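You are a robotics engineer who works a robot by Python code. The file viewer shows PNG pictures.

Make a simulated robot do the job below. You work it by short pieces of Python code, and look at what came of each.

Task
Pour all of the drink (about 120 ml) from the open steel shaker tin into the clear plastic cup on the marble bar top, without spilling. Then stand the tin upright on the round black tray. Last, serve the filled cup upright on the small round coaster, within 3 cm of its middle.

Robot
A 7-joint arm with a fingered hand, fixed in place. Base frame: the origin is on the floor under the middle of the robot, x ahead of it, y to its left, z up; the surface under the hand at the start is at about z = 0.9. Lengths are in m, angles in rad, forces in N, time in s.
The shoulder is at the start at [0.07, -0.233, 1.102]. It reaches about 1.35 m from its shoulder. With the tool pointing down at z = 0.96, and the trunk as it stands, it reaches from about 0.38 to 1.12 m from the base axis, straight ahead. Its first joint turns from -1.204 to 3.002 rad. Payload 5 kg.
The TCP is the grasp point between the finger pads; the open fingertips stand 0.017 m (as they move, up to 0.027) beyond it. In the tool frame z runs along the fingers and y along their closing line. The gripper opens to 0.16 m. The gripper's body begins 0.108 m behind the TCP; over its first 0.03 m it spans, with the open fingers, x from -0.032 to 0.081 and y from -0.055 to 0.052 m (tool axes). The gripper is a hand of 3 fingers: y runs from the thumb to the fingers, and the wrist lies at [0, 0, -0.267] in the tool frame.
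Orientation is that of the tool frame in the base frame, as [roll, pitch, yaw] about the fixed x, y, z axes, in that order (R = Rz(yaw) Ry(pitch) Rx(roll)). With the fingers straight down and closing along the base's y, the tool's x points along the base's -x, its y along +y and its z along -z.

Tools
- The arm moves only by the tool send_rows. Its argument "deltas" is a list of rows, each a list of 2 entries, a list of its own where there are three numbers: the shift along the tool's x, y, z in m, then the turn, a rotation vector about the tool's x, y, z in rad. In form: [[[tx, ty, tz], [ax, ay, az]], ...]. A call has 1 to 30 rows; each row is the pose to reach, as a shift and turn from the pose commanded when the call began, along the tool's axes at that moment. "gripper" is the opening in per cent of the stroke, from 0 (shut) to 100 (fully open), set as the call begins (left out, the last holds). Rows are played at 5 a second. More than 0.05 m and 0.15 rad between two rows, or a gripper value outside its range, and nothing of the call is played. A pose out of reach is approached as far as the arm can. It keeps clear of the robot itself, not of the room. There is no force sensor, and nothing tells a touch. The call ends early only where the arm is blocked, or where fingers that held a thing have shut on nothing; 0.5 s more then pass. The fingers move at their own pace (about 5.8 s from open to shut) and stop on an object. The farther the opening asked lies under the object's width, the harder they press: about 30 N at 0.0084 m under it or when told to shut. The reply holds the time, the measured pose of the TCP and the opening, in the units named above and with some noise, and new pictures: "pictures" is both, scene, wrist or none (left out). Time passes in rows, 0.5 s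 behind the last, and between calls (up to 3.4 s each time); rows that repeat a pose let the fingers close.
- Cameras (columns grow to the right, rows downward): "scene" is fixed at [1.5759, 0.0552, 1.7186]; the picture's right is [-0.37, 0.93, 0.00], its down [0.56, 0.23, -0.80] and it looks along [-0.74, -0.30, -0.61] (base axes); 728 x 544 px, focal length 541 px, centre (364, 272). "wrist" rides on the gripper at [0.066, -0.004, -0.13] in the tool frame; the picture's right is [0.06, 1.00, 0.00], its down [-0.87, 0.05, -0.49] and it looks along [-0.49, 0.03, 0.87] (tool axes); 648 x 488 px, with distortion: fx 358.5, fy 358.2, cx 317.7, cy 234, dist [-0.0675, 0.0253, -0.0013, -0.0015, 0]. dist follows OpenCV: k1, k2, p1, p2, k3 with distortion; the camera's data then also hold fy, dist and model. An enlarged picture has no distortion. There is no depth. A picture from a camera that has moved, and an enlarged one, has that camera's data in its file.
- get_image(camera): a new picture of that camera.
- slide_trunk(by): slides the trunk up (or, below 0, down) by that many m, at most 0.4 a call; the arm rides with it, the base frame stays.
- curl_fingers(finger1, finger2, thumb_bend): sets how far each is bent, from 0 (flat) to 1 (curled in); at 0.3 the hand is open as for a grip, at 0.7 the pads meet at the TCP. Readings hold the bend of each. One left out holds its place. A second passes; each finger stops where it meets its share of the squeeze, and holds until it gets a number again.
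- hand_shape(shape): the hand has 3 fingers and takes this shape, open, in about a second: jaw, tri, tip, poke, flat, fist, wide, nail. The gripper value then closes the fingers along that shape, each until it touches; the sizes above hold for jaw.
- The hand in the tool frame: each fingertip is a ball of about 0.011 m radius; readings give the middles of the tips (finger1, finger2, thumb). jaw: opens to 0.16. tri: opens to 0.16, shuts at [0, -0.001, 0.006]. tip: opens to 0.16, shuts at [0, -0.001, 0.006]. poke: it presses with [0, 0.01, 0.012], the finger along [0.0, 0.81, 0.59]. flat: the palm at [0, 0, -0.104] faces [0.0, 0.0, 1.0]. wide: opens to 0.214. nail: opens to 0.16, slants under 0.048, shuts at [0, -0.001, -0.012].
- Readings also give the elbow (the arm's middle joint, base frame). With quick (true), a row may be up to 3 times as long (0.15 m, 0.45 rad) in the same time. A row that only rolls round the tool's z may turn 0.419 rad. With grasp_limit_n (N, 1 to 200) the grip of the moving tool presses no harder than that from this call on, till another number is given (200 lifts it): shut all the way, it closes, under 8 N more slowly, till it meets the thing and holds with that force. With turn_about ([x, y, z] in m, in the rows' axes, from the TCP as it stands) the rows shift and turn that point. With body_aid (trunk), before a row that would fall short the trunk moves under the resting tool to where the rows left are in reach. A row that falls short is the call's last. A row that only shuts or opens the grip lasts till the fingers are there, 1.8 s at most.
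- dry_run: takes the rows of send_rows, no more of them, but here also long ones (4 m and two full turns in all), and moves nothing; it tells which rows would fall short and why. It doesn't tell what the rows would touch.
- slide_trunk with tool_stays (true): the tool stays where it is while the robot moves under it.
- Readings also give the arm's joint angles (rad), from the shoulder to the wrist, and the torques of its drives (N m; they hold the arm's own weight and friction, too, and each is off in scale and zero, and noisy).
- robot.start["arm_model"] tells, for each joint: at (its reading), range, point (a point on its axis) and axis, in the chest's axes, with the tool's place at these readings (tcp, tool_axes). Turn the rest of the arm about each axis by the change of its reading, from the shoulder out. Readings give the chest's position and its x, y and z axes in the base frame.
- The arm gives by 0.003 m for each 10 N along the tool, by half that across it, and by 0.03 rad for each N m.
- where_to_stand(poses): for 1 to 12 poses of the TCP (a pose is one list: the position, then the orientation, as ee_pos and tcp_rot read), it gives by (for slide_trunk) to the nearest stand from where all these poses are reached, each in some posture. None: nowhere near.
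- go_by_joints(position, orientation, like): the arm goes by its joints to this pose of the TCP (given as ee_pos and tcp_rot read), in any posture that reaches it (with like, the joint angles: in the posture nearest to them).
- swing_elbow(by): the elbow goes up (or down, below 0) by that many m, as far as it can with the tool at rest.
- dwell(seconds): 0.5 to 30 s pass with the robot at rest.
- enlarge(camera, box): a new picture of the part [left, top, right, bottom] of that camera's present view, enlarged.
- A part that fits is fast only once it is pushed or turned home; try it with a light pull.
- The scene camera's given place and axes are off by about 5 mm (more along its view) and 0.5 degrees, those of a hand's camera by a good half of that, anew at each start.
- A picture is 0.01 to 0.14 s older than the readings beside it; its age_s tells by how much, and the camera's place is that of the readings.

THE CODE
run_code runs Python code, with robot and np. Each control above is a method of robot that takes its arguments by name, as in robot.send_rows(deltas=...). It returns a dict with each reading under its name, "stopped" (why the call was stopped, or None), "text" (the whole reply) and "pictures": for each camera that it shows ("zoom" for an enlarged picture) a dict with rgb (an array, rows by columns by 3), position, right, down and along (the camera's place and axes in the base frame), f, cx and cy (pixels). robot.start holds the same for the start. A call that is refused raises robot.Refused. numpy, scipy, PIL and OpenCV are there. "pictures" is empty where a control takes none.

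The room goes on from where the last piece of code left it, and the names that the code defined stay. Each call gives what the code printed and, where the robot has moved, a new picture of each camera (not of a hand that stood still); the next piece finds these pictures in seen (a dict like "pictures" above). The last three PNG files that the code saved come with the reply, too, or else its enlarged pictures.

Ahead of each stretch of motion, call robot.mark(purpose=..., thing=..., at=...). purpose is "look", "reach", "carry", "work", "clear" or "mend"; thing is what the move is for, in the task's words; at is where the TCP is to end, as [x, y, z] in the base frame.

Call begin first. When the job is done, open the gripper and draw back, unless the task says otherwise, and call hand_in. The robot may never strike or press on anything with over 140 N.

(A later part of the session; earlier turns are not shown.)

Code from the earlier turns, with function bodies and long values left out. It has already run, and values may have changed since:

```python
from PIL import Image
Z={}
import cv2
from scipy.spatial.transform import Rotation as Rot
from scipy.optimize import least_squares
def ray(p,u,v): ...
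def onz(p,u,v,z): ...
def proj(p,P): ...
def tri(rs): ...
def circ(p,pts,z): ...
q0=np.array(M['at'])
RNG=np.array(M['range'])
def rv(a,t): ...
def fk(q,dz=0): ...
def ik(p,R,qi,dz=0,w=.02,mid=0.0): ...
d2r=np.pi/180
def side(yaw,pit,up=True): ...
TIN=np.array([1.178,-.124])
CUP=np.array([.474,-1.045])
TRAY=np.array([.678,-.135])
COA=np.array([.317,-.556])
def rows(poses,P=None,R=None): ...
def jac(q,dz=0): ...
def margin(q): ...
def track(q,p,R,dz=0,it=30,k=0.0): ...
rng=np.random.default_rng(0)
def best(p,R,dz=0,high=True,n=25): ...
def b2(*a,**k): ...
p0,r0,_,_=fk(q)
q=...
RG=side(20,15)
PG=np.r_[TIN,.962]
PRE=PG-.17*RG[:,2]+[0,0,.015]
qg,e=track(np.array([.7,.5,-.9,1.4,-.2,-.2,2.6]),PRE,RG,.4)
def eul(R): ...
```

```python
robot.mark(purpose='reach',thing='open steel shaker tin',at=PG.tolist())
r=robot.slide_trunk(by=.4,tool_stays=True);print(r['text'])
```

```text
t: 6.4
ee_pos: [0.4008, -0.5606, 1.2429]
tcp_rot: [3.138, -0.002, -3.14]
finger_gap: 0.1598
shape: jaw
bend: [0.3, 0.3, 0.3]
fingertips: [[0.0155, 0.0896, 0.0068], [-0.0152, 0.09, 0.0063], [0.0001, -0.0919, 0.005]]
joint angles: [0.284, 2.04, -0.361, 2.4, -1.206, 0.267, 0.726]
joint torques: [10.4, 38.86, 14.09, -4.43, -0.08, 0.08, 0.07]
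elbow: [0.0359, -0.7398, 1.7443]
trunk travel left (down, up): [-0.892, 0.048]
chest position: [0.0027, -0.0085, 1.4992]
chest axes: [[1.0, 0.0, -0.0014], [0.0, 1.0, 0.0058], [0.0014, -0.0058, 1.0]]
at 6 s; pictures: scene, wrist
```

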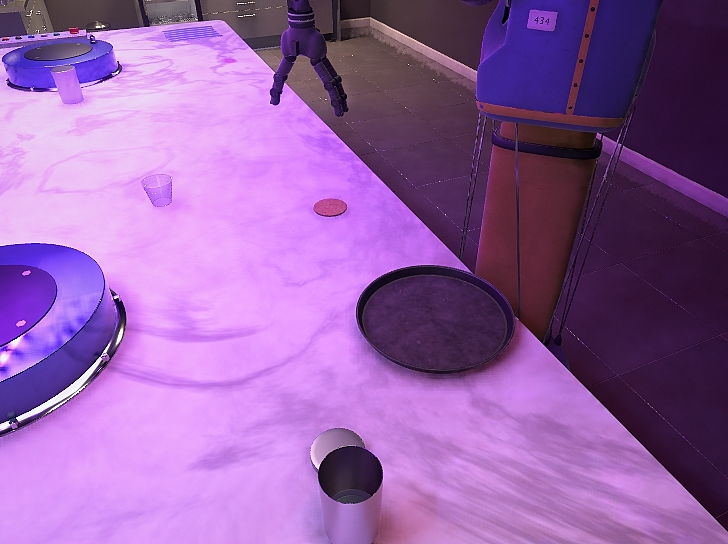

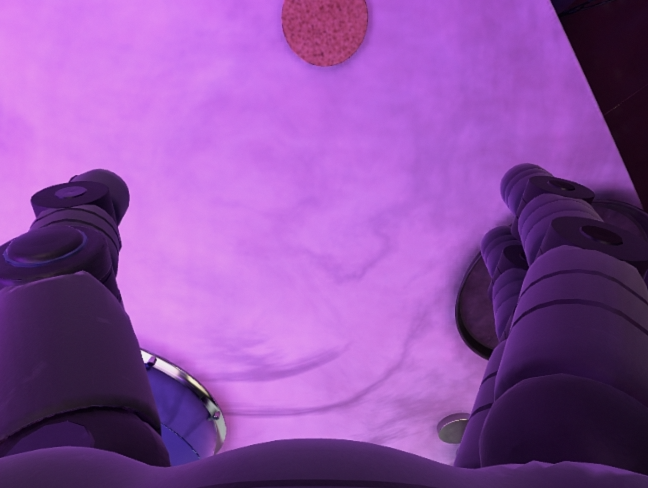

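```python
r=robot.go_by_joints(position=PRE.tolist(),orientation=eul(RG),like=qg.tolist());print(r['text'])
Pc,Rc=PRE.copy(),RG.copy()
```

```text
t: 13.7
ee_pos: [1.0234, -0.1809, 1.021]
tcp_rot: [-3.133, -1.306, 0.341]
finger_gap: 0.1598
shape: jaw
bend: [0.3, 0.3, 0.3]
fingertips: [[0.0155, 0.0896, 0.0068], [-0.0152, 0.09, 0.0063], [0.0001, -0.0919, 0.005]]
joint angles: [0.565, 0.639, -0.815, 1.574, -0.014, -0.382, 2.433]
joint torques: [42.18, 15.78, 16.82, 14.07, 2.49, 1.09, 0.02]
elbow: [0.3398, -0.5457, 1.1191]
trunk travel left (down, up): [-0.892, 0.048]
chest position: [0.0058, -0.0047, 1.5011]
chest axes: [[1.0, 0.0001, -0.0041], [-0.0001, 1.0, 0.0041], [0.0041, -0.0041, 1.0]]
at 14 s; pictures: scene, wrist
```

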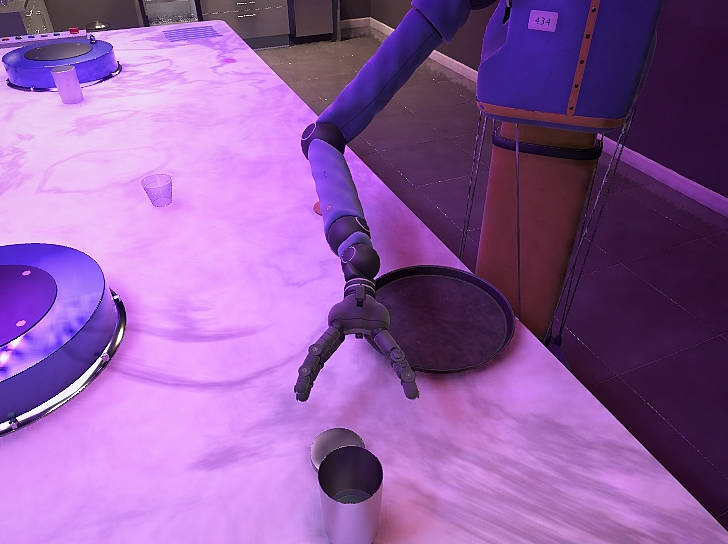

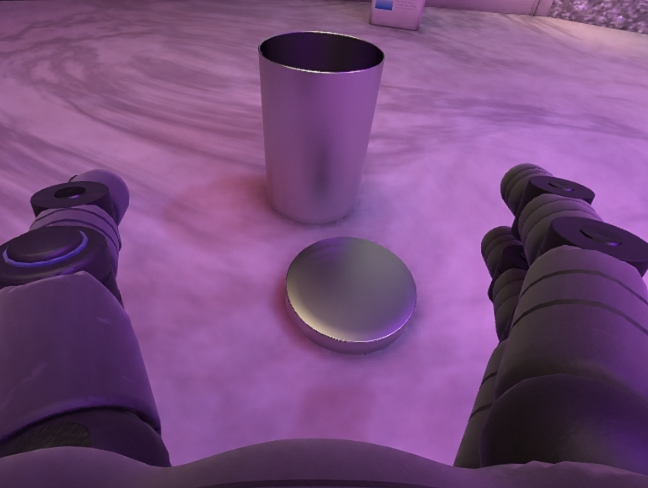

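```python
W1=seen['wrist']
Z['wt']=robot.enlarge(camera='wrist',box=[180,15,460,235])['pictures']['zoom']
def ring(c,z,r,n=72):
    a=np.linspace(0,2*np.pi,n,endpoint=False);return np.stack([c[0]+r*np.cos(a),c[1]+r*np.sin(a),np.full(n,z)],1)
def ov(p,sets,name,sc=1):
    im=cv2.resize(p['rgb'].copy(),None,fx=sc,fy=sc,interpolation=cv2.INTER_CUBIC)
    for P in sets:
        for u,v in proj(p,P):
            if abs(u)<1e4 and abs(v)<1e4: cv2.circle(im,(int(round(u*sc)),int(round(v*sc))),1,(0,255,0),-1)
    Image.fromarray(im).save(name)
ov(Z['wt'],[ring(TIN,.895,.0443),ring(TIN,1.03,.0457)],'a.png',2)
Z['h']=robot.enlarge(camera='scene',box=[270,270,450,410])['pictures']['zoom']
def pose(r): return np.array(r['ee_pos']),Rot.from_euler('xyz',r['tcp_rot']).as_matrix()
p,R=pose(r)
ov(Z['h'],[p+np.array(r['fingertips'])@R.T],'b.png',2)
print([circ(W1,[(286,285),(350,236),(416,290),(355,342),(305,324),(400,325)],z) for z in (.905,.91,.915,.92)])
```

```text
[(array([ 1.09 , -0.188,  0.049]), np.float64(0.001)), (array([ 1.086, -0.189,  0.048]), np.float64(0.001)), (array([ 1.082, -0.19 ,  0.047]), np.float64(0.0009)), (array([ 1.078, -0.19 ,  0.046]), np.float64(0.0009))]
at 14 s; pictures: a.png, b.png
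```

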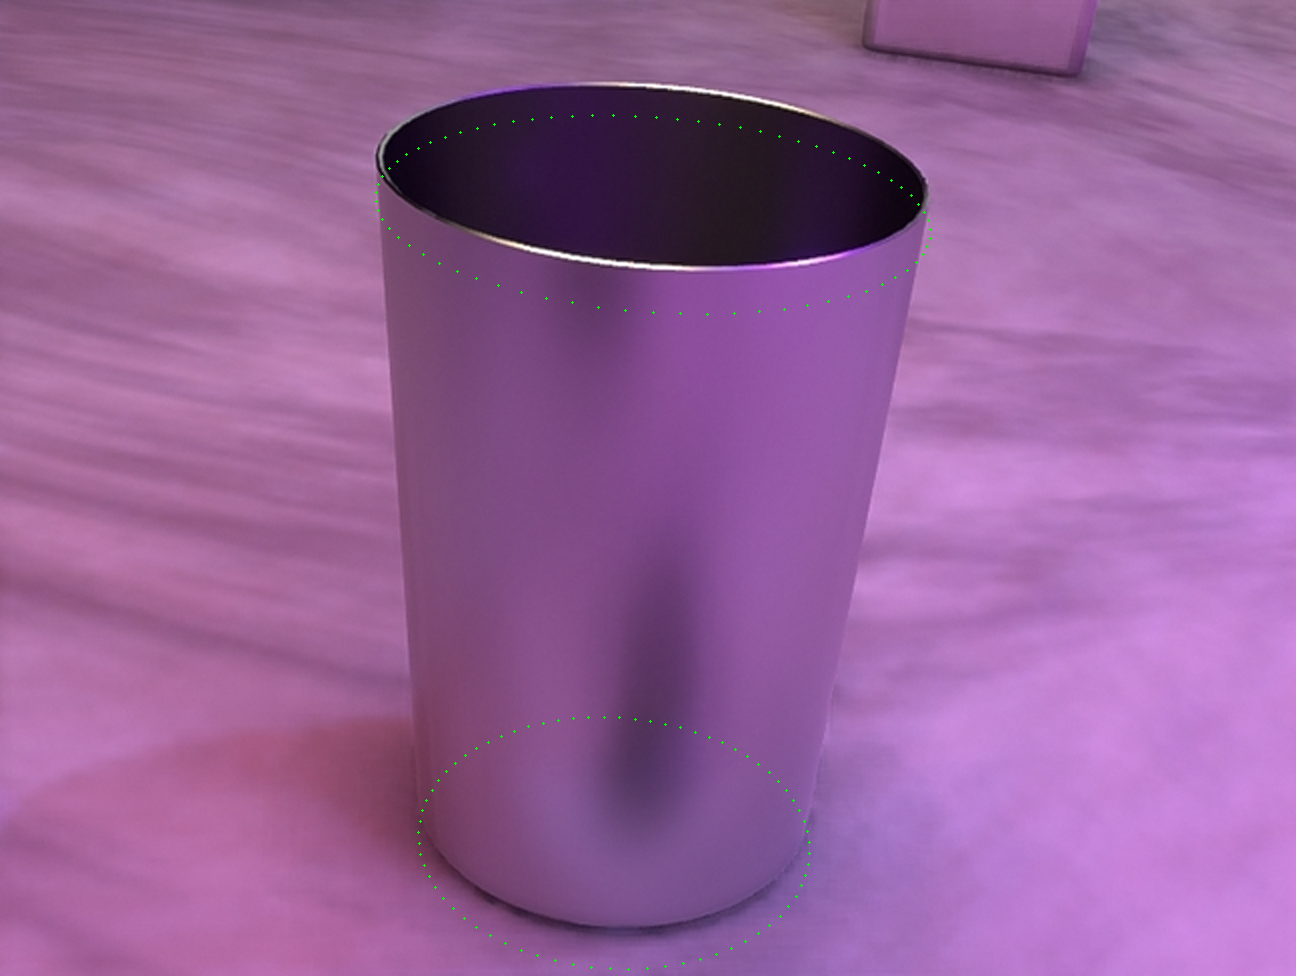

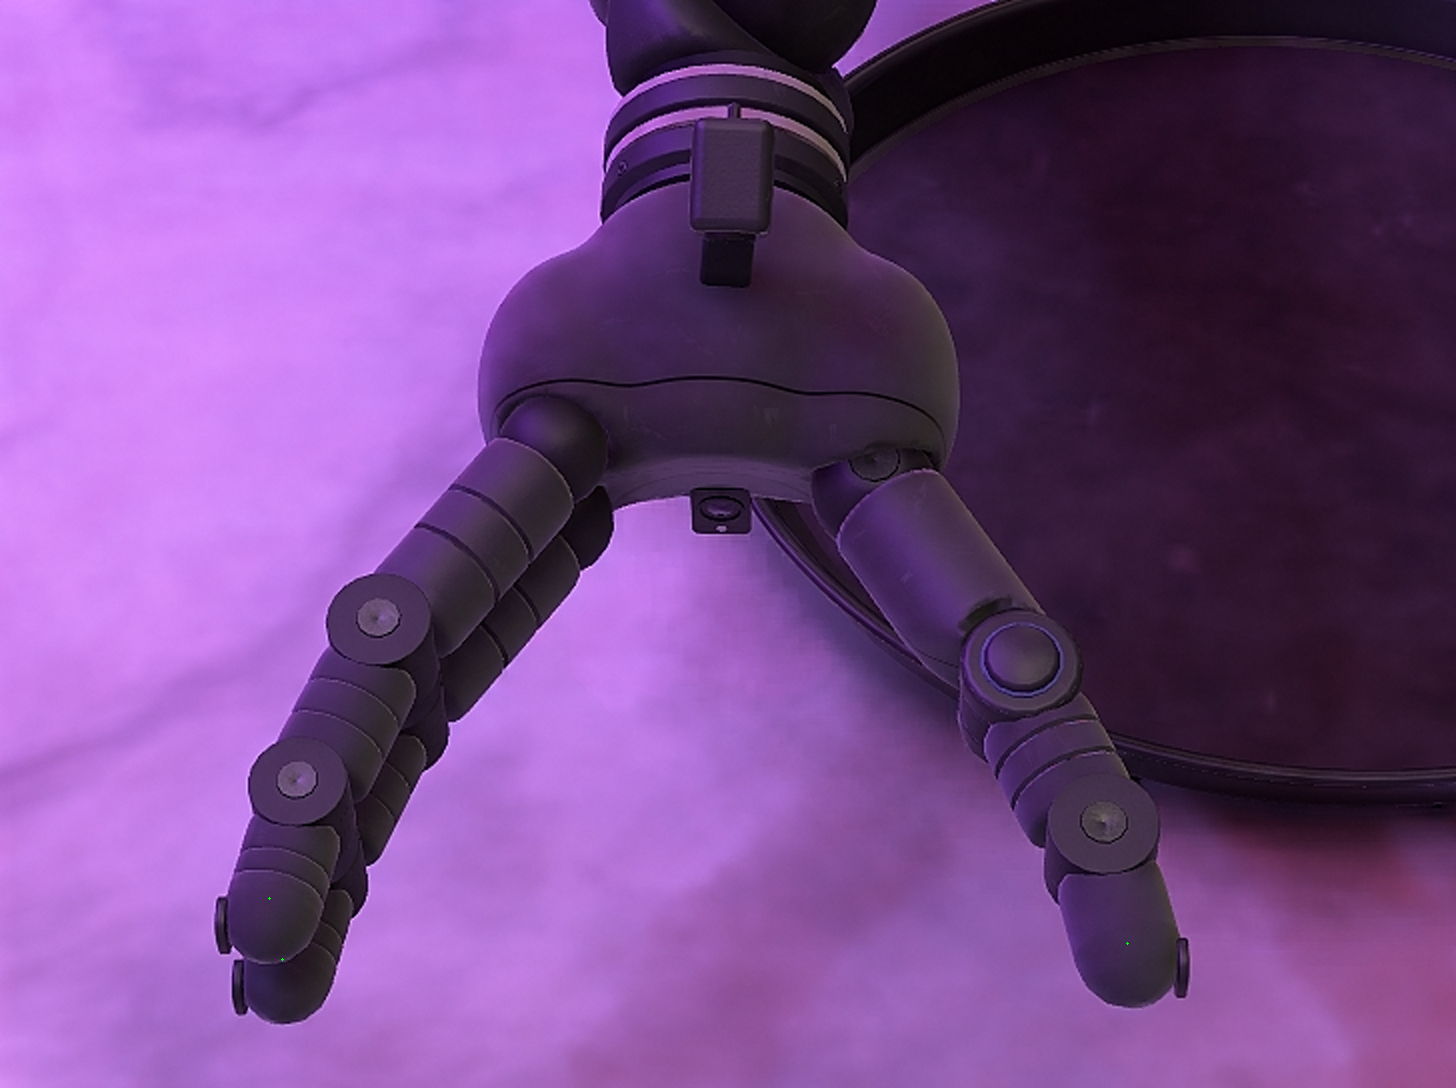

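```python
wr=np.array([(376,163),(610,82),(928,196),(700,270),(500,244),(860,250),(480,95),(800,109)])/2
sr=[(234,262),(366,144),(498,262),(366,381),(275,345),(460,347)]
np.set_printoptions(precision=4)
# scene correction from fingertips
tips=p+np.array(r['fingertips'])@R.T
print(proj(Z['h'],tips)*2,Z['h']['f'])
for z in (1.03,1.035,1.04,1.045): print(z,circ(Z['wt'],wr,z),circ(Z['tin'],sr,z))
wb=np.array([(432,850),(490,900),(620,928),(740,900),(795,855)])/2
for z in (.893,.897,.9,.903): print(z,circ(Z['wt'],wb,z),circ(Z['tin2'],[(190,474),(208,511),(235,542),(520,542),(555,499),(578,455)],z))
print(onz(W1,395,28,.897))
```

```text
[[ 268.8286  898.1378]
 [ 281.8168  958.8556]
 [1127.1816  942.522 ]] 2103.1
1.03 (array([ 1.1953, -0.1174,  0.0477]), np.float64(0.0007)) (array([ 1.178 , -0.1244,  0.0457]), np.float64(0.0008))
1.035 (array([ 1.1799, -0.1228,  0.045 ]), np.float64(0.0006)) (array([ 1.1809, -0.1231,  0.0453]), np.float64(0.0008))
1.04 (array([ 1.1645, -0.1282,  0.0423]), np.float64(0.0006)) (array([ 1.1838, -0.1218,  0.045 ]), np.float64(0.0008))
1.045 (array([ 1.1491, -0.1335,  0.0397]), np.float64(0.0006)) (array([ 1.1867, -0.1205,  0.0447]), np.float64(0.0008))
0.893 (array([ 1.1929, -0.1171,  0.0463]), np.float64(0.0004)) (array([ 1.177 , -0.1246,  0.0444]), np.float64(0.0002))
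0.897 (array([ 1.1881, -0.1188,  0.0455]), np.float64(0.0004)) (array([ 1.1789, -0.1237,  0.0441]), np.float64(0.0002))
0.9 (array([ 1.1844, -0.1201,  0.0449]), np.float64(0.0004)) (array([ 1.1804, -0.123 ,  0.044 ]), np.float64(0.0002))
0.903 (array([ 1.1808, -0.1213,  0.0443]), np.float64(0.0004)) (array([ 1.1818, -0.1224,  0.0438]), np.float64(0.0002))
[ 1.8471 -0.0674  0.897 ]
at 14 s; pictures: none, as the robot has not moved
```

```python
from scipy.spatial.transform import Slerp
TZ=.899;TIN=np.array([1.180,-.1226]);PG=np.r_[TIN,.965]
def sm(t): return t*t*(3-2*t)
def mj(t): return t**3*(10-15*t+6*t*t)
def line(p,R,n,P=None,Ra=None,f=sm):
    P=Pc if P is None else P;Ra=Rc if Ra is None else Ra
    sl=Slerp([0,1],Rot.from_matrix([Ra,R]))
    return [(P+(p-P)*f(t),sl(min(1,f(t))).as_matrix()) for t in np.arange(1,n+1)/n]
def go(poses,**k):
    global Pc,Rc,r
    r=robot.send_rows(deltas=rows(poses),**k)
    Pc,Rc=poses[-1][0].copy(),poses[-1][1].copy()
    p,R=pose(r)
    print(r['text']);print('stopped',r['stopped'],'err',p-Pc,Rot.from_matrix(R@Rc.T).as_rotvec())
robot.mark(purpose='reach',thing='open steel shaker tin',at=PG.tolist())
go(line(PG,RG,10),gripper=76)
```

```text
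t: 16.0
ee_pos: [1.179, -0.1226, 0.9664]
tcp_rot: [-3.131, -1.306, 0.341]
finger_gap: 0.1183
shape: jaw
bend: [0.4, 0.4, 0.41]
fingertips: [[0.0147, 0.0708, 0.0056], [-0.0155, 0.0707, 0.0064], [0.0003, -0.0738, 0.0047]]
joint angles: [0.773, 0.365, -0.873, 1.028, -0.028, -0.161, 2.372]
joint torques: [54.0, 7.66, 13.09, 14.46, 2.47, 1.24, 0.07]
elbow: [0.4622, -0.406, 1.136]
joints allow a turn about the tool's z of: [1.92, -6.283]
trunk travel left (down, up): [-0.892, 0.048]
chest position: [0.008, -0.0048, 1.501]
chest axes: [[1.0, -0.0001, -0.0052], [0.0001, 1.0, 0.0032], [0.0052, -0.0032, 1.0]]
stopped None err [-0.001   0.      0.0014] [0.0016 0.0038 0.0022]
at 16 s; pictures: scene, wrist
```

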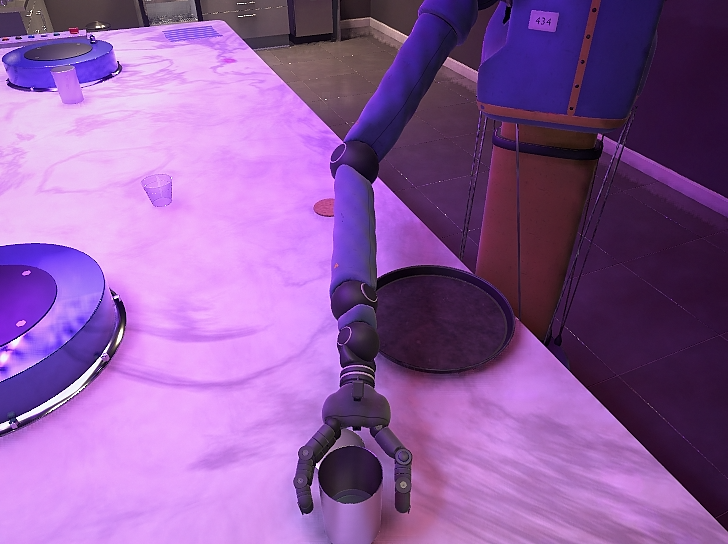

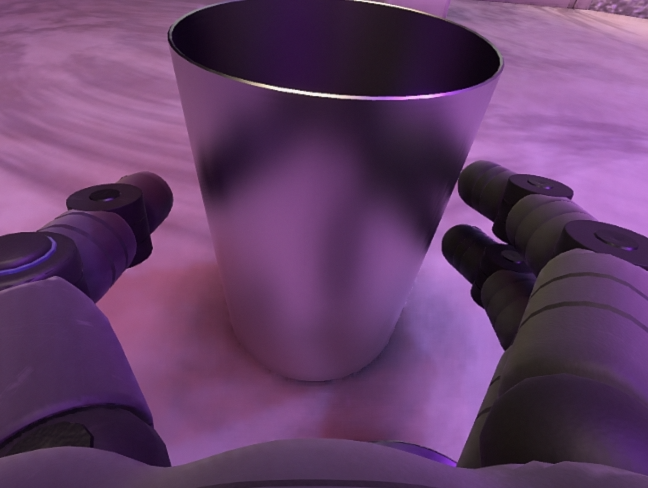

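```python
W2=seen['wrist']
for z in (1.033,1.035,1.037):
    c,e=circ(W2,[(167,37),(200,68),(270,90),(370,99),(460,92),(504,63),(470,26),(410,6),(200,8)],z);print(z,c,e,RG.T@(np.r_[c[:2],.965]-pose(r)[0]))
Z['h']=robot.enlarge(camera='scene',box=[275,420,435,540])['pictures']['zoom']
```

```text
1.033 [ 1.1938 -0.1189  0.0505] 0.0011 [0.0026 0.0016 0.015 ]
1.035 [ 1.1862 -0.1212  0.0472] 0.001 [0.0005 0.0011 0.0074]
1.037 [ 1.1786 -0.1236  0.0439] 0.001 [-0.0015  0.0008 -0.0003]
at 16 s; pictures: 022_zoom.png
```

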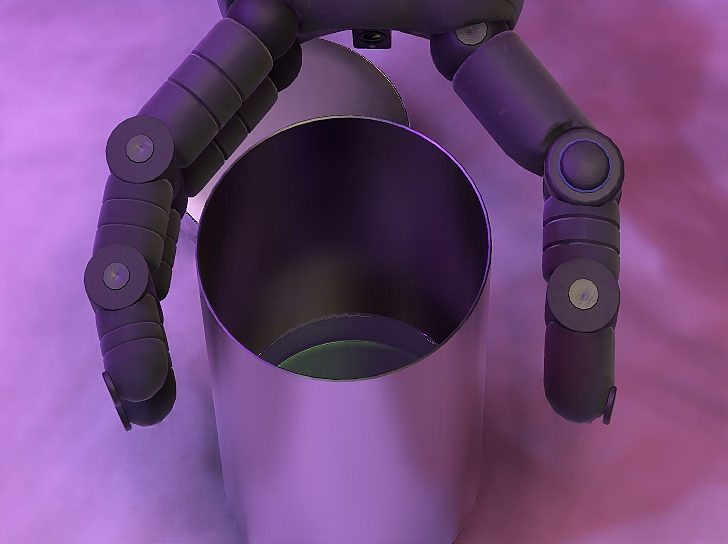

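```python
fw=np.array([np.cos(20*d2r),np.sin(20*d2r),0])
PG=PG+.007*fw+.002*RG[:,1]
robot.mark(purpose='reach',thing='open steel shaker tin',at=PG.tolist())
go(line(PG,RG,3)+[(PG,RG)]*6,gripper=0,grasp_limit_n=25)
Z['h']=robot.enlarge(camera='scene',box=[275,420,435,540])['pictures']['zoom']
```

```text
t: 18.4
ee_pos: [1.1864, -0.1221, 0.9659]
tcp_rot: [-3.133, -1.304, 0.343]
finger_gap: 0.079
shape: jaw
bend: [0.52, 0.5, 0.5]
fingertips: [[0.0157, 0.0471, 0.0055], [-0.0156, 0.0498, 0.0061], [0.0, -0.0524, 0.0055]]
joint angles: [0.785, 0.351, -0.871, 0.997, -0.033, -0.15, 2.368]
joint torques: [54.88, 5.79, 12.48, 15.08, 2.22, 1.4, 0.01]
elbow: [0.4636, -0.3986, 1.1393]
joints allow a turn about the tool's z of: [1.92, -6.283]
trunk travel left (down, up): [-0.892, 0.048]
chest position: [0.0081, -0.005, 1.501]
chest axes: [[1.0, 0.0, -0.0053], [0.0, 1.0, 0.0033], [0.0053, -0.0033, 1.0]]
stopped None err [-0.0009 -0.      0.0009] [0.0004 0.0055 0.0022]
at 18 s; pictures: scene, wrist, 024_zoom.png
```

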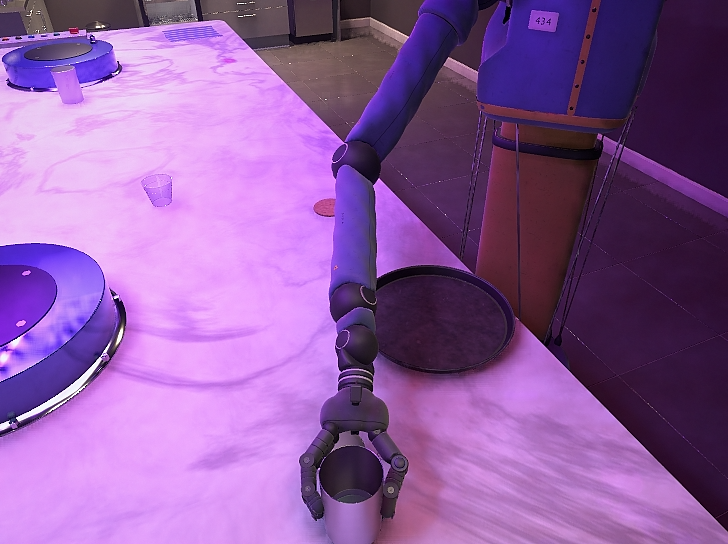

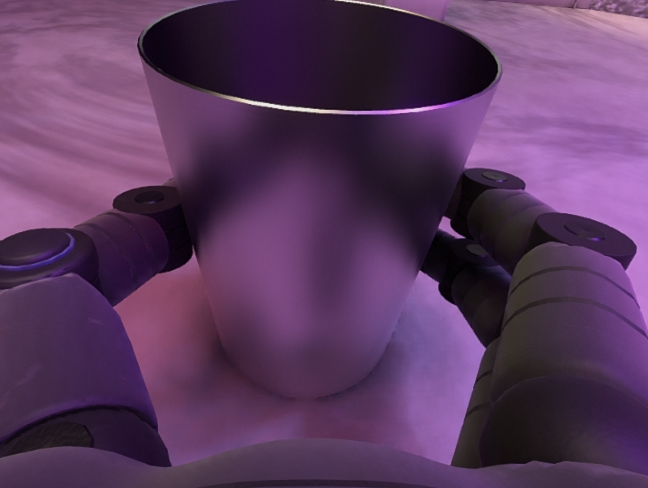

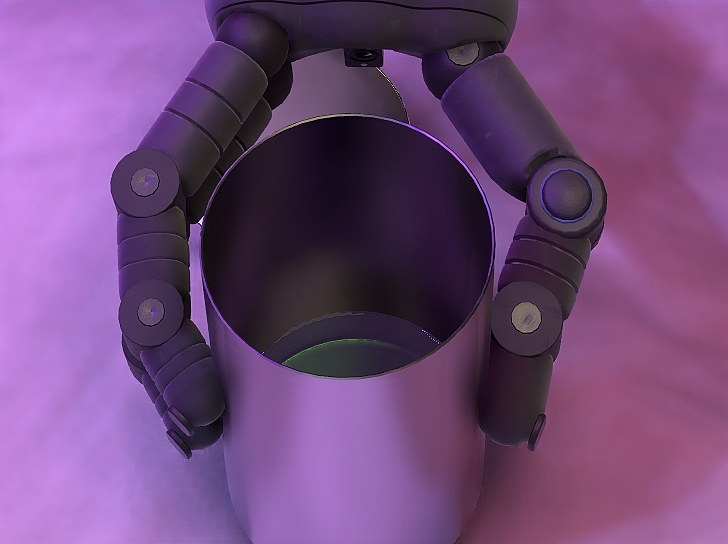

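```python
WG=seen['wrist'];PGm,RGm=pose(r)
def bez(pts,t):
    pts=[np.array(p,float) for p in pts]
    while len(pts)>1: pts=[a+(b-a)*t for a,b in zip(pts,pts[1:])]
    return pts[0]
def trap(n,a=4):
    v=np.minimum(1,np.minimum(np.arange(n)+.5,n-np.arange(n)-.5)/a);v=np.sin(v*np.pi/2)
    return np.cumsum(v)/v.sum()
def curve(ctrl,R,n,a=4,P=None,Ra=None,rf=lambda t:t):
    P=Pc if P is None else P;Ra=Rc if Ra is None else Ra
    ts=np.linspace(0,1,300);X=np.array([bez([P]+list(ctrl),t) for t in ts])
    L=np.r_[0,np.cumsum(np.linalg.norm(np.diff(X,axis=0),axis=1))]
    sl=Slerp([0,1],Rot.from_matrix([Ra,R]))
    return [(np.array([np.interp(u*L[-1],L,X[:,i]) for i in range(3)]),sl(np.clip(rf(min(u,1)),0,1)).as_matrix()) for u in trap(n,a)]
def steps(ps,P=None,R=None):
    ps=[(Pc if P is None else P,Rc if R is None else R)]+list(ps)
    return max(np.linalg.norm(a[0]-b[0]) for a,b in zip(ps,ps[1:])),max(Rot.from_matrix(a[1].T@b[1]).magnitude() for a,b in zip(ps,ps[1:]))
CUP=np.array([.479,-1.040])
robot.mark(purpose='carry',thing='open steel shaker tin to the clear plastic cup',at=[.40,-1.10,1.07])
ps=curve([PG+[0,0,.09],[1.10,-.225,1.085]],side(13,15),9,a=4,rf=lambda t:t*t)
print(steps(ps));go(ps)
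Image.fromarray(np.hstack([WG['rgb'],r['pictures']['wrist']['rgb']])).save('a.png')
```

```text
(np.float64(0.03206158438351785), 0.026850601966762505)
t: 20.6
ee_pos: [1.0995, -0.2253, 1.0851]
tcp_rot: [-3.123, -1.306, 0.213]
finger_gap: 0.0788
shape: jaw
bend: [0.52, 0.5, 0.5]
fingertips: [[0.0157, 0.0471, 0.0055], [-0.0156, 0.0498, 0.0061], [0.0, -0.0524, 0.0055]]
joint angles: [0.679, 0.607, -0.778, 1.487, -0.056, -0.468, 2.477]
joint torques: [51.67, 14.23, 19.4, 15.25, 3.44, 1.78, -0.01]
elbow: [0.3922, -0.5305, 1.1457]
joints allow a turn about the tool's z of: [1.571, -6.283]
trunk travel left (down, up): [-0.892, 0.048]
chest position: [0.0083, -0.0062, 1.5008]
chest axes: [[1.0, 0.0001, -0.0049], [0.0, 1.0, 0.0042], [0.0049, -0.0042, 1.0]]
stopped None err [-0.0005 -0.0003  0.0001] [0.0041 0.004  0.0041]
Traceback (most recent call last):
  File "code15", line 22, in <module>
    Image.fromarray(np.hstack([WG['rgb'],r['pictures']['wrist']['rgb']])).save('a.png')
                                         ~~~~~~~~~~~~~^^^^^^^^^
KeyError: 'wrist'
at 21 s; pictures: scene, wrist
```

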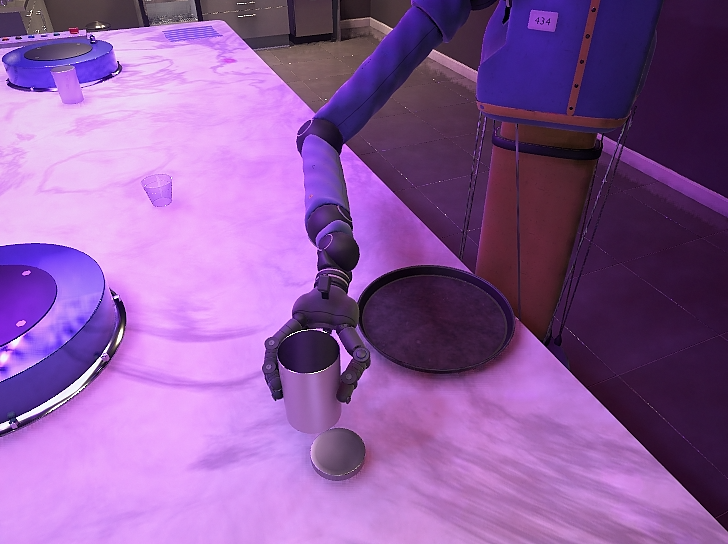

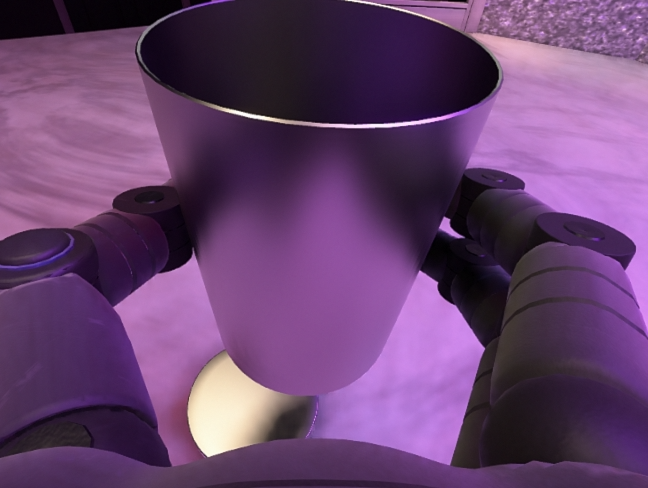

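```python
W3=seen['wrist']
def totool(W,P,R):
    d=dict(W);d['position']=R.T@(W['position']-P)
    for k in('right','down','along'):d[k]=R.T@W[k]
    return d
RT,HT,RB=.045,.133,.044
def tinrings(x,n=360):
    c=x[:3];a=np.array([1,x[3],x[4]]);a/=np.linalg.norm(a)
    e1=np.cross(a,[0,0,1.]);e1/=np.linalg.norm(e1);e2=np.cross(a,e1)
    t=np.linspace(0,2*np.pi,n,endpoint=False)[:,None];u=np.cos(t)*e1+np.sin(t)*e2
    return c+RT*u,c-HT*a+RB*u,a
def dpoly(pts,C):
    out=[]
    for p in np.array(pts,float):
        A=C;B=np.roll(C,-1,0);d=B-A;t=np.clip(((p-A)*d).sum(1)/(d*d).sum(1),0,1)
        D=p-(A+d*t[:,None]);i=np.argmin((D*D).sum(1))
        out.append(np.linalg.norm(D[i])*np.sign(d[i,0]*D[i,1]-d[i,1]*D[i,0]))
    return np.array(out)
def fittin(obs,x0=[.069,0,-.023,0,-.27]):
    def f(x):
        A,B,a=tinrings(x)
        return np.concatenate([dpoly(pts,proj(W,A if k=='rim' else B)) for W,k,pts in obs])
    o=least_squares(f,x0,x_scale=[.01,.01,.01,.1,.1]);a=tinrings(o.x)[2]
    print('rim c',o.x[:3],'axis',a,'pitch',np.degrees(np.arctan2(-a[2],a[0])),'roll',np.degrees(a[1]),'res',np.abs(o.fun).max());return o.x
Wt=totool(WG,PGm,RGm)
xg=fittin([(Wt,'rim',[(138,45),(170,80),(250,105),(350,113),(450,103),(502,69),(470,30),(400,7),(200,6)]),(Wt,'bot',[(228,362),(260,388),(310,398),(355,388),(380,362)])])
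Wt=totool(W3,*pose(r))
x1=fittin([(Wt,'rim',[(135,52),(170,90),(250,117),(350,128),(450,116),(503,78),(470,35),(400,10),(200,7)]),(Wt,'bot',[(230,359),(262,385),(310,395),(355,384),(378,361)])])
ov(Wt,tinrings(x1,90)[:2],'a.png',2)
Z['h']=robot.enlarge(camera='scene',box=[230,300,400,445])['pictures']['zoom']
ov(totool(Z['h'],*pose(r)),tinrings(x1,90)[:2],'b.png',2)
```

```text
rim c [ 0.0653 -0.0017 -0.0231] axis [ 0.964  -0.0089 -0.2658] pitch 15.416769492319954 roll -0.5078408694004359 res 3.0378935641470663
rim c [ 0.0665 -0.0039 -0.0255] axis [ 0.957  -0.0031 -0.2902] pitch 16.871755883270165 roll -0.17541055959411936 res 2.2191200795340955
at 21 s; pictures: a.png, b.png
```

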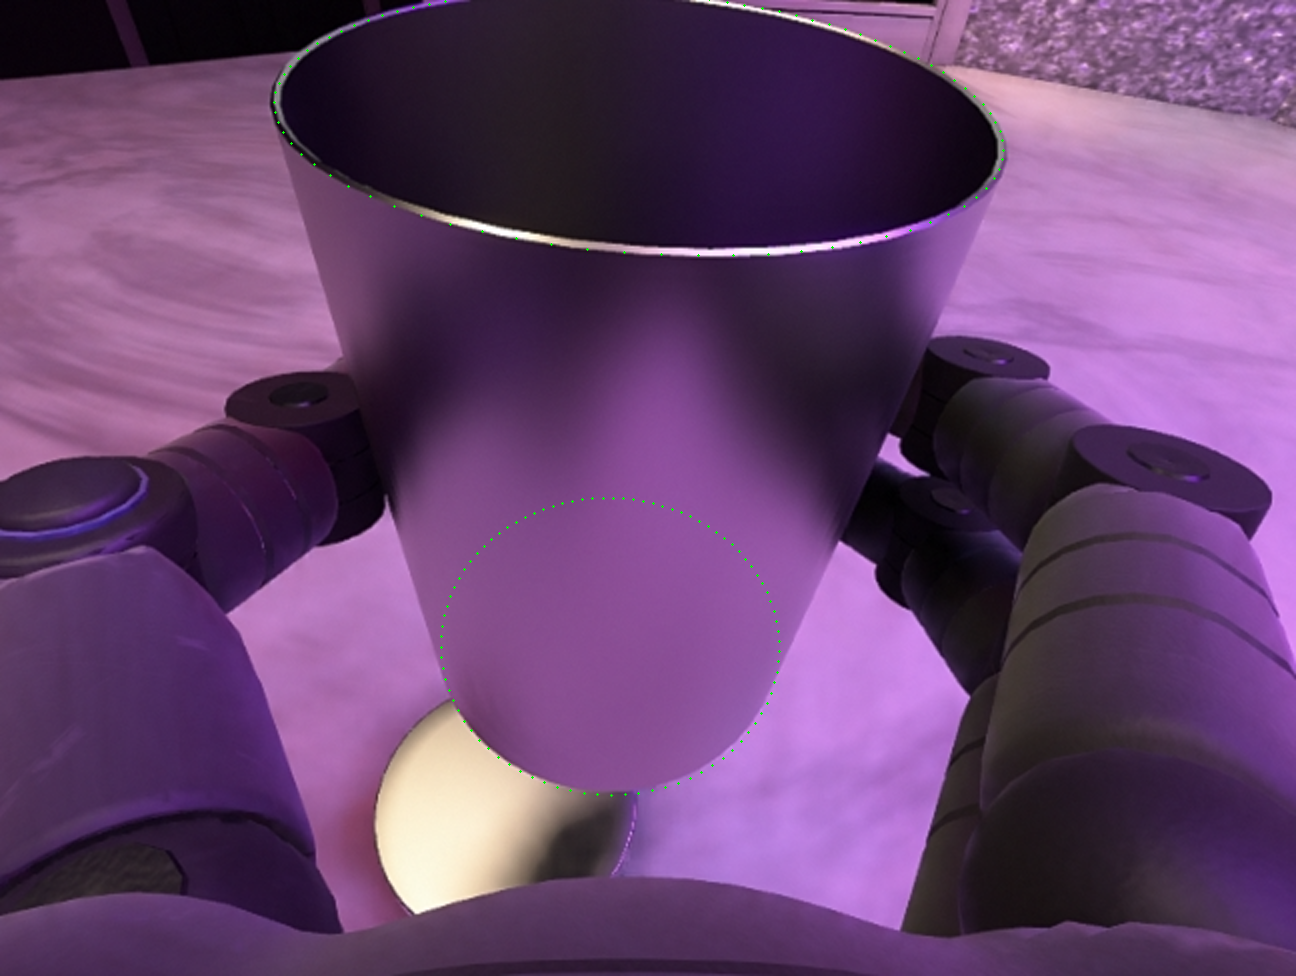

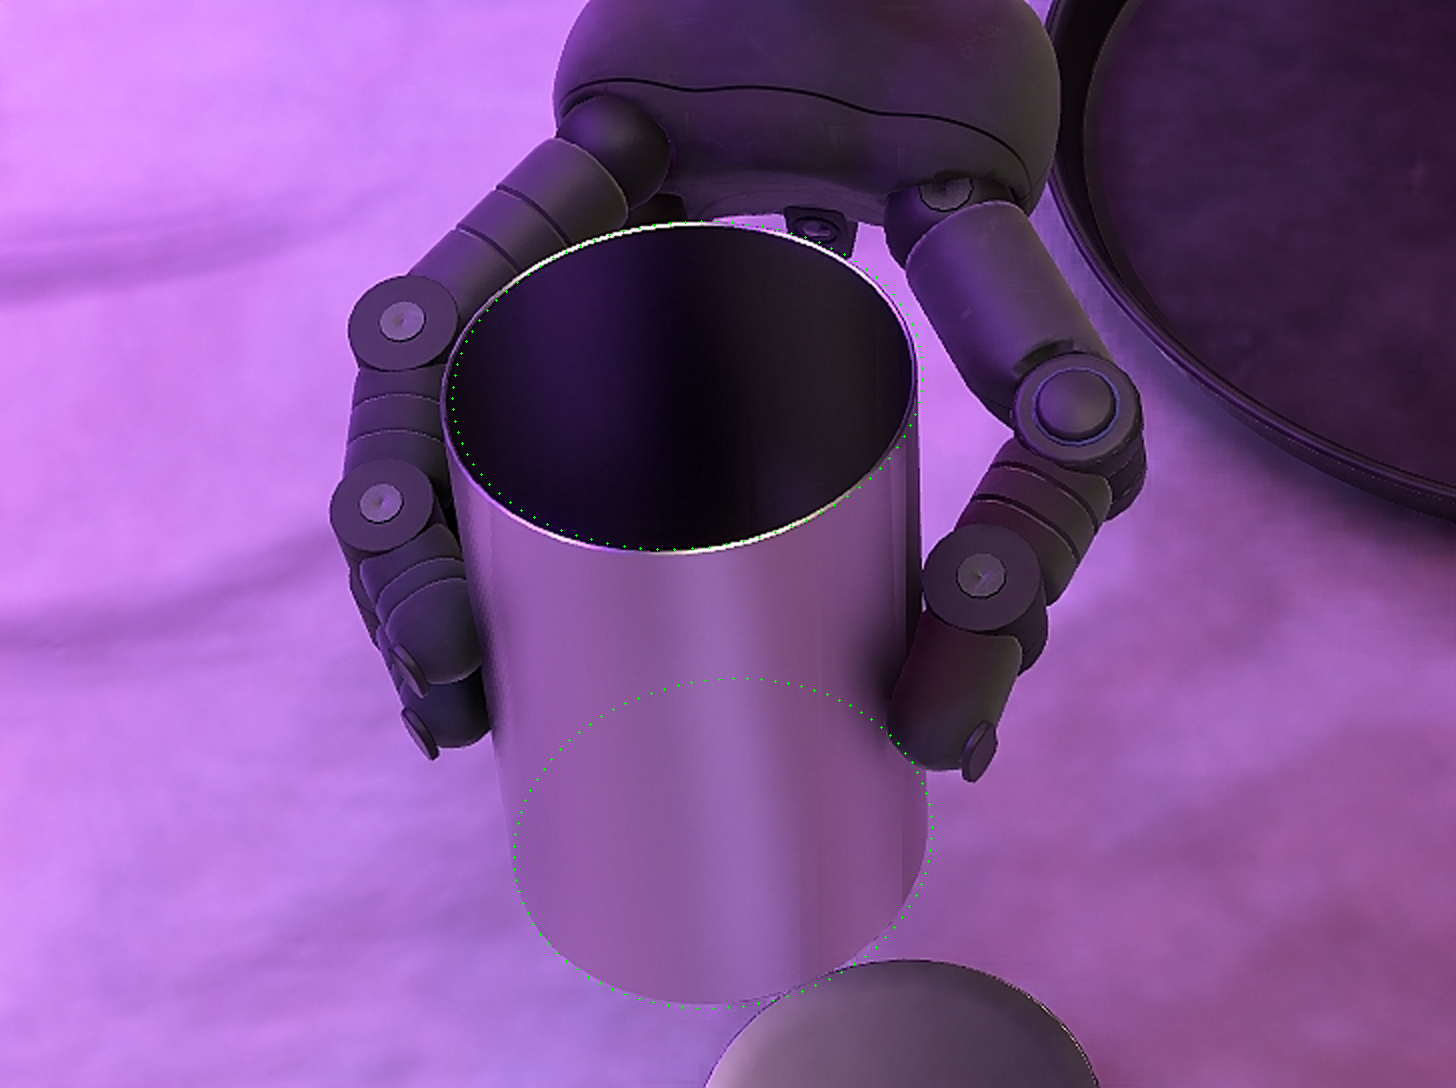

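```python
from scipy.interpolate import PchipInterpolator as PC
ZR=.970;PSI=-45
def pourpose(th,x=None):
    x=x1 if x is None else x
    a=tinrings(x)[2];pit=np.degrees(np.arctan2(-a[2],a[0]))
    f=np.array([np.cos(PSI*d2r),np.sin(PSI*d2r),0]);l=np.array([-f[1],f[0],0])
    R=rv(f,-th*d2r)@side(PSI,pit)
    TH=[0,30,55,73,90,115]
    back=PC(TH,[.050,.048,.038,.022,.016,.008])(th);up=PC(TH,[.175,.108,.056,.028,.018,.018])(th)
    lip=np.r_[CUP,ZR]-back*l+[0,0,up]
    return lip-R@(x[:3]+[0,-RT,0]),R
def seg(a,b,rad,n=8): return [(np.array(a)+(np.array(b)-a)*t,rad) for t in np.linspace(0,1,n)]
TH_=seg([0,-.052,.005],[0,-.060,-.022],.0115)+[(np.array([0,-.060,-.022]),.017),(np.array([0,-.071,-.055]),.020)]+seg([0,-.06,-.022],[0,-.071,-.055],.013)+seg([0,-.071,-.055],[0,-.04,-.104],.014)
cupP=np.vstack([ring(CUP,z,.029+(.042-.029)*(z-TZ)/.07) for z in np.linspace(TZ,ZR,12)]+[ring(CUP,ZR,.045)])
def clear(P,R,x):
    A,B,a=tinrings(x,60);T=np.vstack([A+(B-A)*t for t in np.linspace(0,1,25)])@R.T+P
    return np.min(np.linalg.norm(T[:,None]-cupP[None],axis=2)),min(np.linalg.norm(cupP-(P+R@c),axis=1).min()-rad for c,rad in TH_),T[:,2].min()-TZ
P0,R0p=pourpose(0)
car=curve([[.85,-.85,1.12],P0],R0p,30,a=4);print(steps(car),P0)
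q=np.array(r['joint angles'])
for i,(P,R) in enumerate(car):
    q,e=track(q,P,R,.4,k=.05)
    if i%5==4 or i>25:print(i,P,q.round(2),fk(q,.4)[2][3].round(2),np.round(clear(P,R,x1),3))
for th in range(0,116,5):
    P,R=pourpose(th);q,e=track(q,P,R,.4,k=.05)
    print(th,P,q.round(2),fk(q,.4)[2][3:6,2].round(2),np.round(clear(P,R,x1),3))
print(robot.dry_run(deltas=rows(car[2::3]+[pourpose(t) for t in range(15,116,10)]))['text'])
```

```text
(np.float64(0.042194827079391456), 0.03733607950998771) [ 0.4127 -1.1136  1.0739]
4 [ 1.0405 -0.3629  1.0919] [ 0.56  0.78 -0.7   1.6  -0.01 -0.51  2.55] [ 0.32 -0.61  1.16] [0.793 0.798 0.13 ]
9 [ 0.9434 -0.55    1.0983] [ 0.35  1.03 -0.58  1.73  0.08 -0.54  2.69] [ 0.2  -0.71  1.23] [0.59  0.614 0.136]
14 [ 0.8281 -0.7265  1.1   ] [ 0.02  1.31 -0.45  1.77  0.24 -0.53  2.91] [ 0.11 -0.77  1.34] [0.387 0.432 0.138]
19 [ 0.6927 -0.8881  1.0961] [-0.81  1.28  0.34  1.76  0.27 -0.48  2.97] [-0.01 -0.78  1.37] [0.186 0.262 0.135]
24 [ 0.5363 -1.029   1.0856] [-0.93  1.    0.67  1.7   0.12 -0.38  2.85] [-0.14 -0.72  1.31] [0.054 0.118 0.125]
26 [ 0.4688 -1.0778  1.0796] [-0.94  0.91  0.75  1.66  0.08 -0.34  2.82] [-0.18 -0.69  1.29] [0.048 0.098 0.119]
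27 [ 0.4395 -1.097   1.0767] [-0.95  0.88  0.79  1.64  0.06 -0.32  2.81] [-0.19 -0.68  1.28] [0.045 0.096 0.116]
28 [ 0.4197 -1.1093  1.0747] [-0.94  0.85  0.81  1.63  0.05 -0.31  2.79] [-0.2  -0.67  1.27] [0.043 0.092 0.114]
29 [ 0.4127 -1.1136  1.0739] [-0.93  0.83  0.82  1.62  0.03 -0.31  2.78] [-0.2  -0.67  1.27] [0.042 0.091 0.113]
0 [ 0.4127 -1.1136  1.0739] [-0.91  0.82  0.83  1.62  0.02 -0.31  2.76] [1.26 1.17 1.15] [0.042 0.091 0.113]
5 [ 0.4085 -1.1178  1.0669] [-0.91  0.83  0.81  1.61  0.05 -0.33  2.68] [1.26 1.16 1.14] [0.036 0.08  0.102]
10 [ 0.4047 -1.1216  1.0606] [-0.91  0.84  0.78  1.61  0.08 -0.35  2.6 ] [1.26 1.15 1.14] [0.036 0.07  0.092]
15 [ 0.4013 -1.125   1.0549] [-0.92  0.85  0.76  1.6   0.12 -0.36  2.52] [1.27 1.14 1.13] [0.042 0.06  0.084]
20 [ 0.3983 -1.128   1.0497] [-0.92  0.85  0.73  1.59  0.17 -0.38  2.43] [1.27 1.13 1.12] [0.049 0.051 0.076]
25 [ 0.3957 -1.1305  1.0451] [-0.92  0.86  0.7   1.58  0.21 -0.4   2.35] [1.27 1.13 1.12] [0.055 0.043 0.07 ]
30 [ 0.3936 -1.1327  1.0409] [-0.92  0.87  0.67  1.58  0.26 -0.42  2.27] [1.27 1.12 1.11] [0.058 0.037 0.064]
35 [ 0.3922 -1.134   1.037 ] [-0.92  0.89  0.64  1.57  0.31 -0.44  2.18] [1.27 1.11 1.1 ] [0.058 0.031 0.06 ]
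40 [ 0.3917 -1.1345  1.0332] [-0.92  0.9   0.61  1.56  0.36 -0.45  2.1 ] [1.28 1.1  1.09] [0.056 0.026 0.056]
45 [ 0.3921 -1.1342  1.0298] [-0.91  0.91  0.57  1.55  0.41 -0.47  2.01] [1.28 1.09 1.08] [0.053 0.022 0.053]
50 [ 0.3931 -1.1332  1.0271] [-0.91  0.93  0.53  1.54  0.47 -0.49  1.93] [1.28 1.08 1.08] [0.048 0.021 0.052]
55 [ 0.3948 -1.1315  1.0253] [-0.9   0.94  0.49  1.54  0.52 -0.51  1.84] [1.28 1.07 1.07] [0.042 0.02  0.052]
60 [ 0.3978 -1.1285  1.0238] [-0.89  0.96  0.45  1.53  0.58 -0.53  1.75] [1.28 1.06 1.06] [0.036 0.02  0.053]
65 [ 0.4021 -1.1242  1.0226] [-0.87  0.98  0.4   1.52  0.64 -0.54  1.66] [1.28 1.05 1.06] [0.028 0.019 0.054]
70 [ 0.4066 -1.1197  1.0228] [-0.86  1.    0.35  1.52  0.71 -0.56  1.57] [1.28 1.04 1.05] [0.022 0.019 0.058]
75 [ 0.4103 -1.116   1.0251] [-0.85  1.01  0.31  1.51  0.76 -0.58  1.48] [1.29 1.03 1.05] [0.02  0.02  0.064]
80 [ 0.4136 -1.1127  1.0281] [-0.84  1.03  0.26  1.51  0.82 -0.59  1.39] [1.29 1.03 1.04] [0.018 0.02  0.072]
85 [ 0.4171 -1.1091  1.0317] [-0.82  1.05  0.22  1.5   0.87 -0.6   1.3 ] [1.29 1.02 1.04] [0.017 0.021 0.08 ]
90 [ 0.4211 -1.1052  1.0369] [-0.81  1.07  0.18  1.5   0.92 -0.61  1.21] [1.29 1.02 1.04] [0.018 0.021 0.089]
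95 [ 0.4255 -1.1008  1.0429] [-0.8   1.09  0.15  1.5   0.97 -0.62  1.12] [1.3  1.01 1.04] [0.021 0.021 0.089]
100 [ 0.4302 -1.0961  1.0485] [-0.79  1.1   0.11  1.49  1.02 -0.63  1.03] [1.3  1.01 1.04] [0.023 0.021 0.089]
105 [ 0.4352 -1.0911  1.0536] [-0.77  1.12  0.07  1.49  1.07 -0.63  0.93] [1.3  1.01 1.03] [0.026 0.021 0.089]
110 [ 0.4405 -1.0858  1.0583] [-0.75  1.13  0.03  1.48  1.11 -0.63  0.84] [1.3  1.   1.03] [0.028 0.022 0.089]
115 [ 0.446  -1.0802  1.0624] [-0.72  1.14 -0.01  1.48  1.15 -0.62  0.74] [1.3  1.   1.03] [0.03  0.023 0.089]
every row is in reach
fingertips at the last pose, as now bent (base frame): [[0.475, -1.065, 1.1], [0.452, -1.077, 1.114], [0.433, -1.1, 1.015]]
at 21 s; pictures: scene, wrist
```

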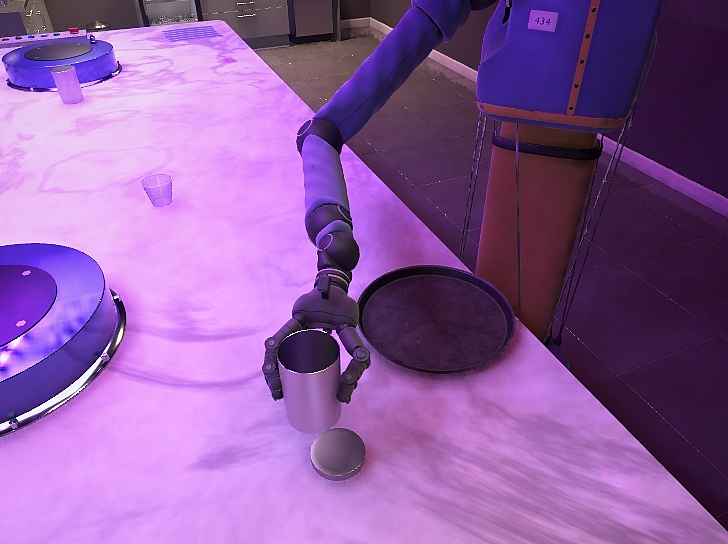

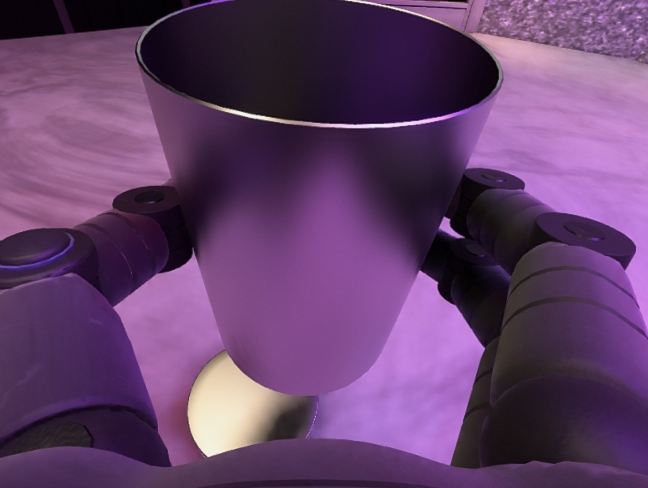

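```python
robot.mark(purpose='carry',thing='open steel shaker tin to the clear plastic cup',at=P0.tolist())
car=curve([[.83,-.84,1.14],P0],R0p,30,a=4);print(steps(car))
go(car)
Z['h']=robot.enlarge(camera='scene',box=[85,105,225,215])['pictures']['zoom']
p,R=pose(r)
ov(Z['h'],[A@R.T+p for A in tinrings(x1,60)[:2]]+[ring(CUP,ZR,.0446),ring(CUP,TZ,.029)],'b.png',2)
```

```text
(np.float64(0.04207637249385408), 0.03733607950998771)
t: 28.4
ee_pos: [0.4123, -1.1146, 1.0736]
tcp_rot: [-3.134, -1.278, -0.789]
finger_gap: 0.0788
shape: jaw
bend: [0.52, 0.5, 0.5]
fingertips: [[0.0157, 0.0471, 0.0055], [-0.0156, 0.0498, 0.0061], [0.0, -0.0524, 0.0055]]
joint angles: [-0.745, 0.712, 0.908, 1.646, -0.134, -0.33, 2.599]
joint torques: [-7.57, 38.28, 21.9, 13.05, 3.69, 1.51, 0.07]
elbow: [-0.1885, -0.6253, 1.1865]
joints allow a turn about the tool's z of: [5.411, -5.934]
trunk travel left (down, up): [-0.892, 0.048]
chest position: [0.0002, -0.0102, 1.5022]
chest axes: [[1.0, -0.0001, -0.0001], [0.0001, 1.0, 0.0069], [0.0001, -0.0069, 1.0]]
stopped None err [-0.0004 -0.001  -0.0003] [ 0.0004 -0.0027  0.0037]
at 28 s; pictures: scene, wrist, b.png
```

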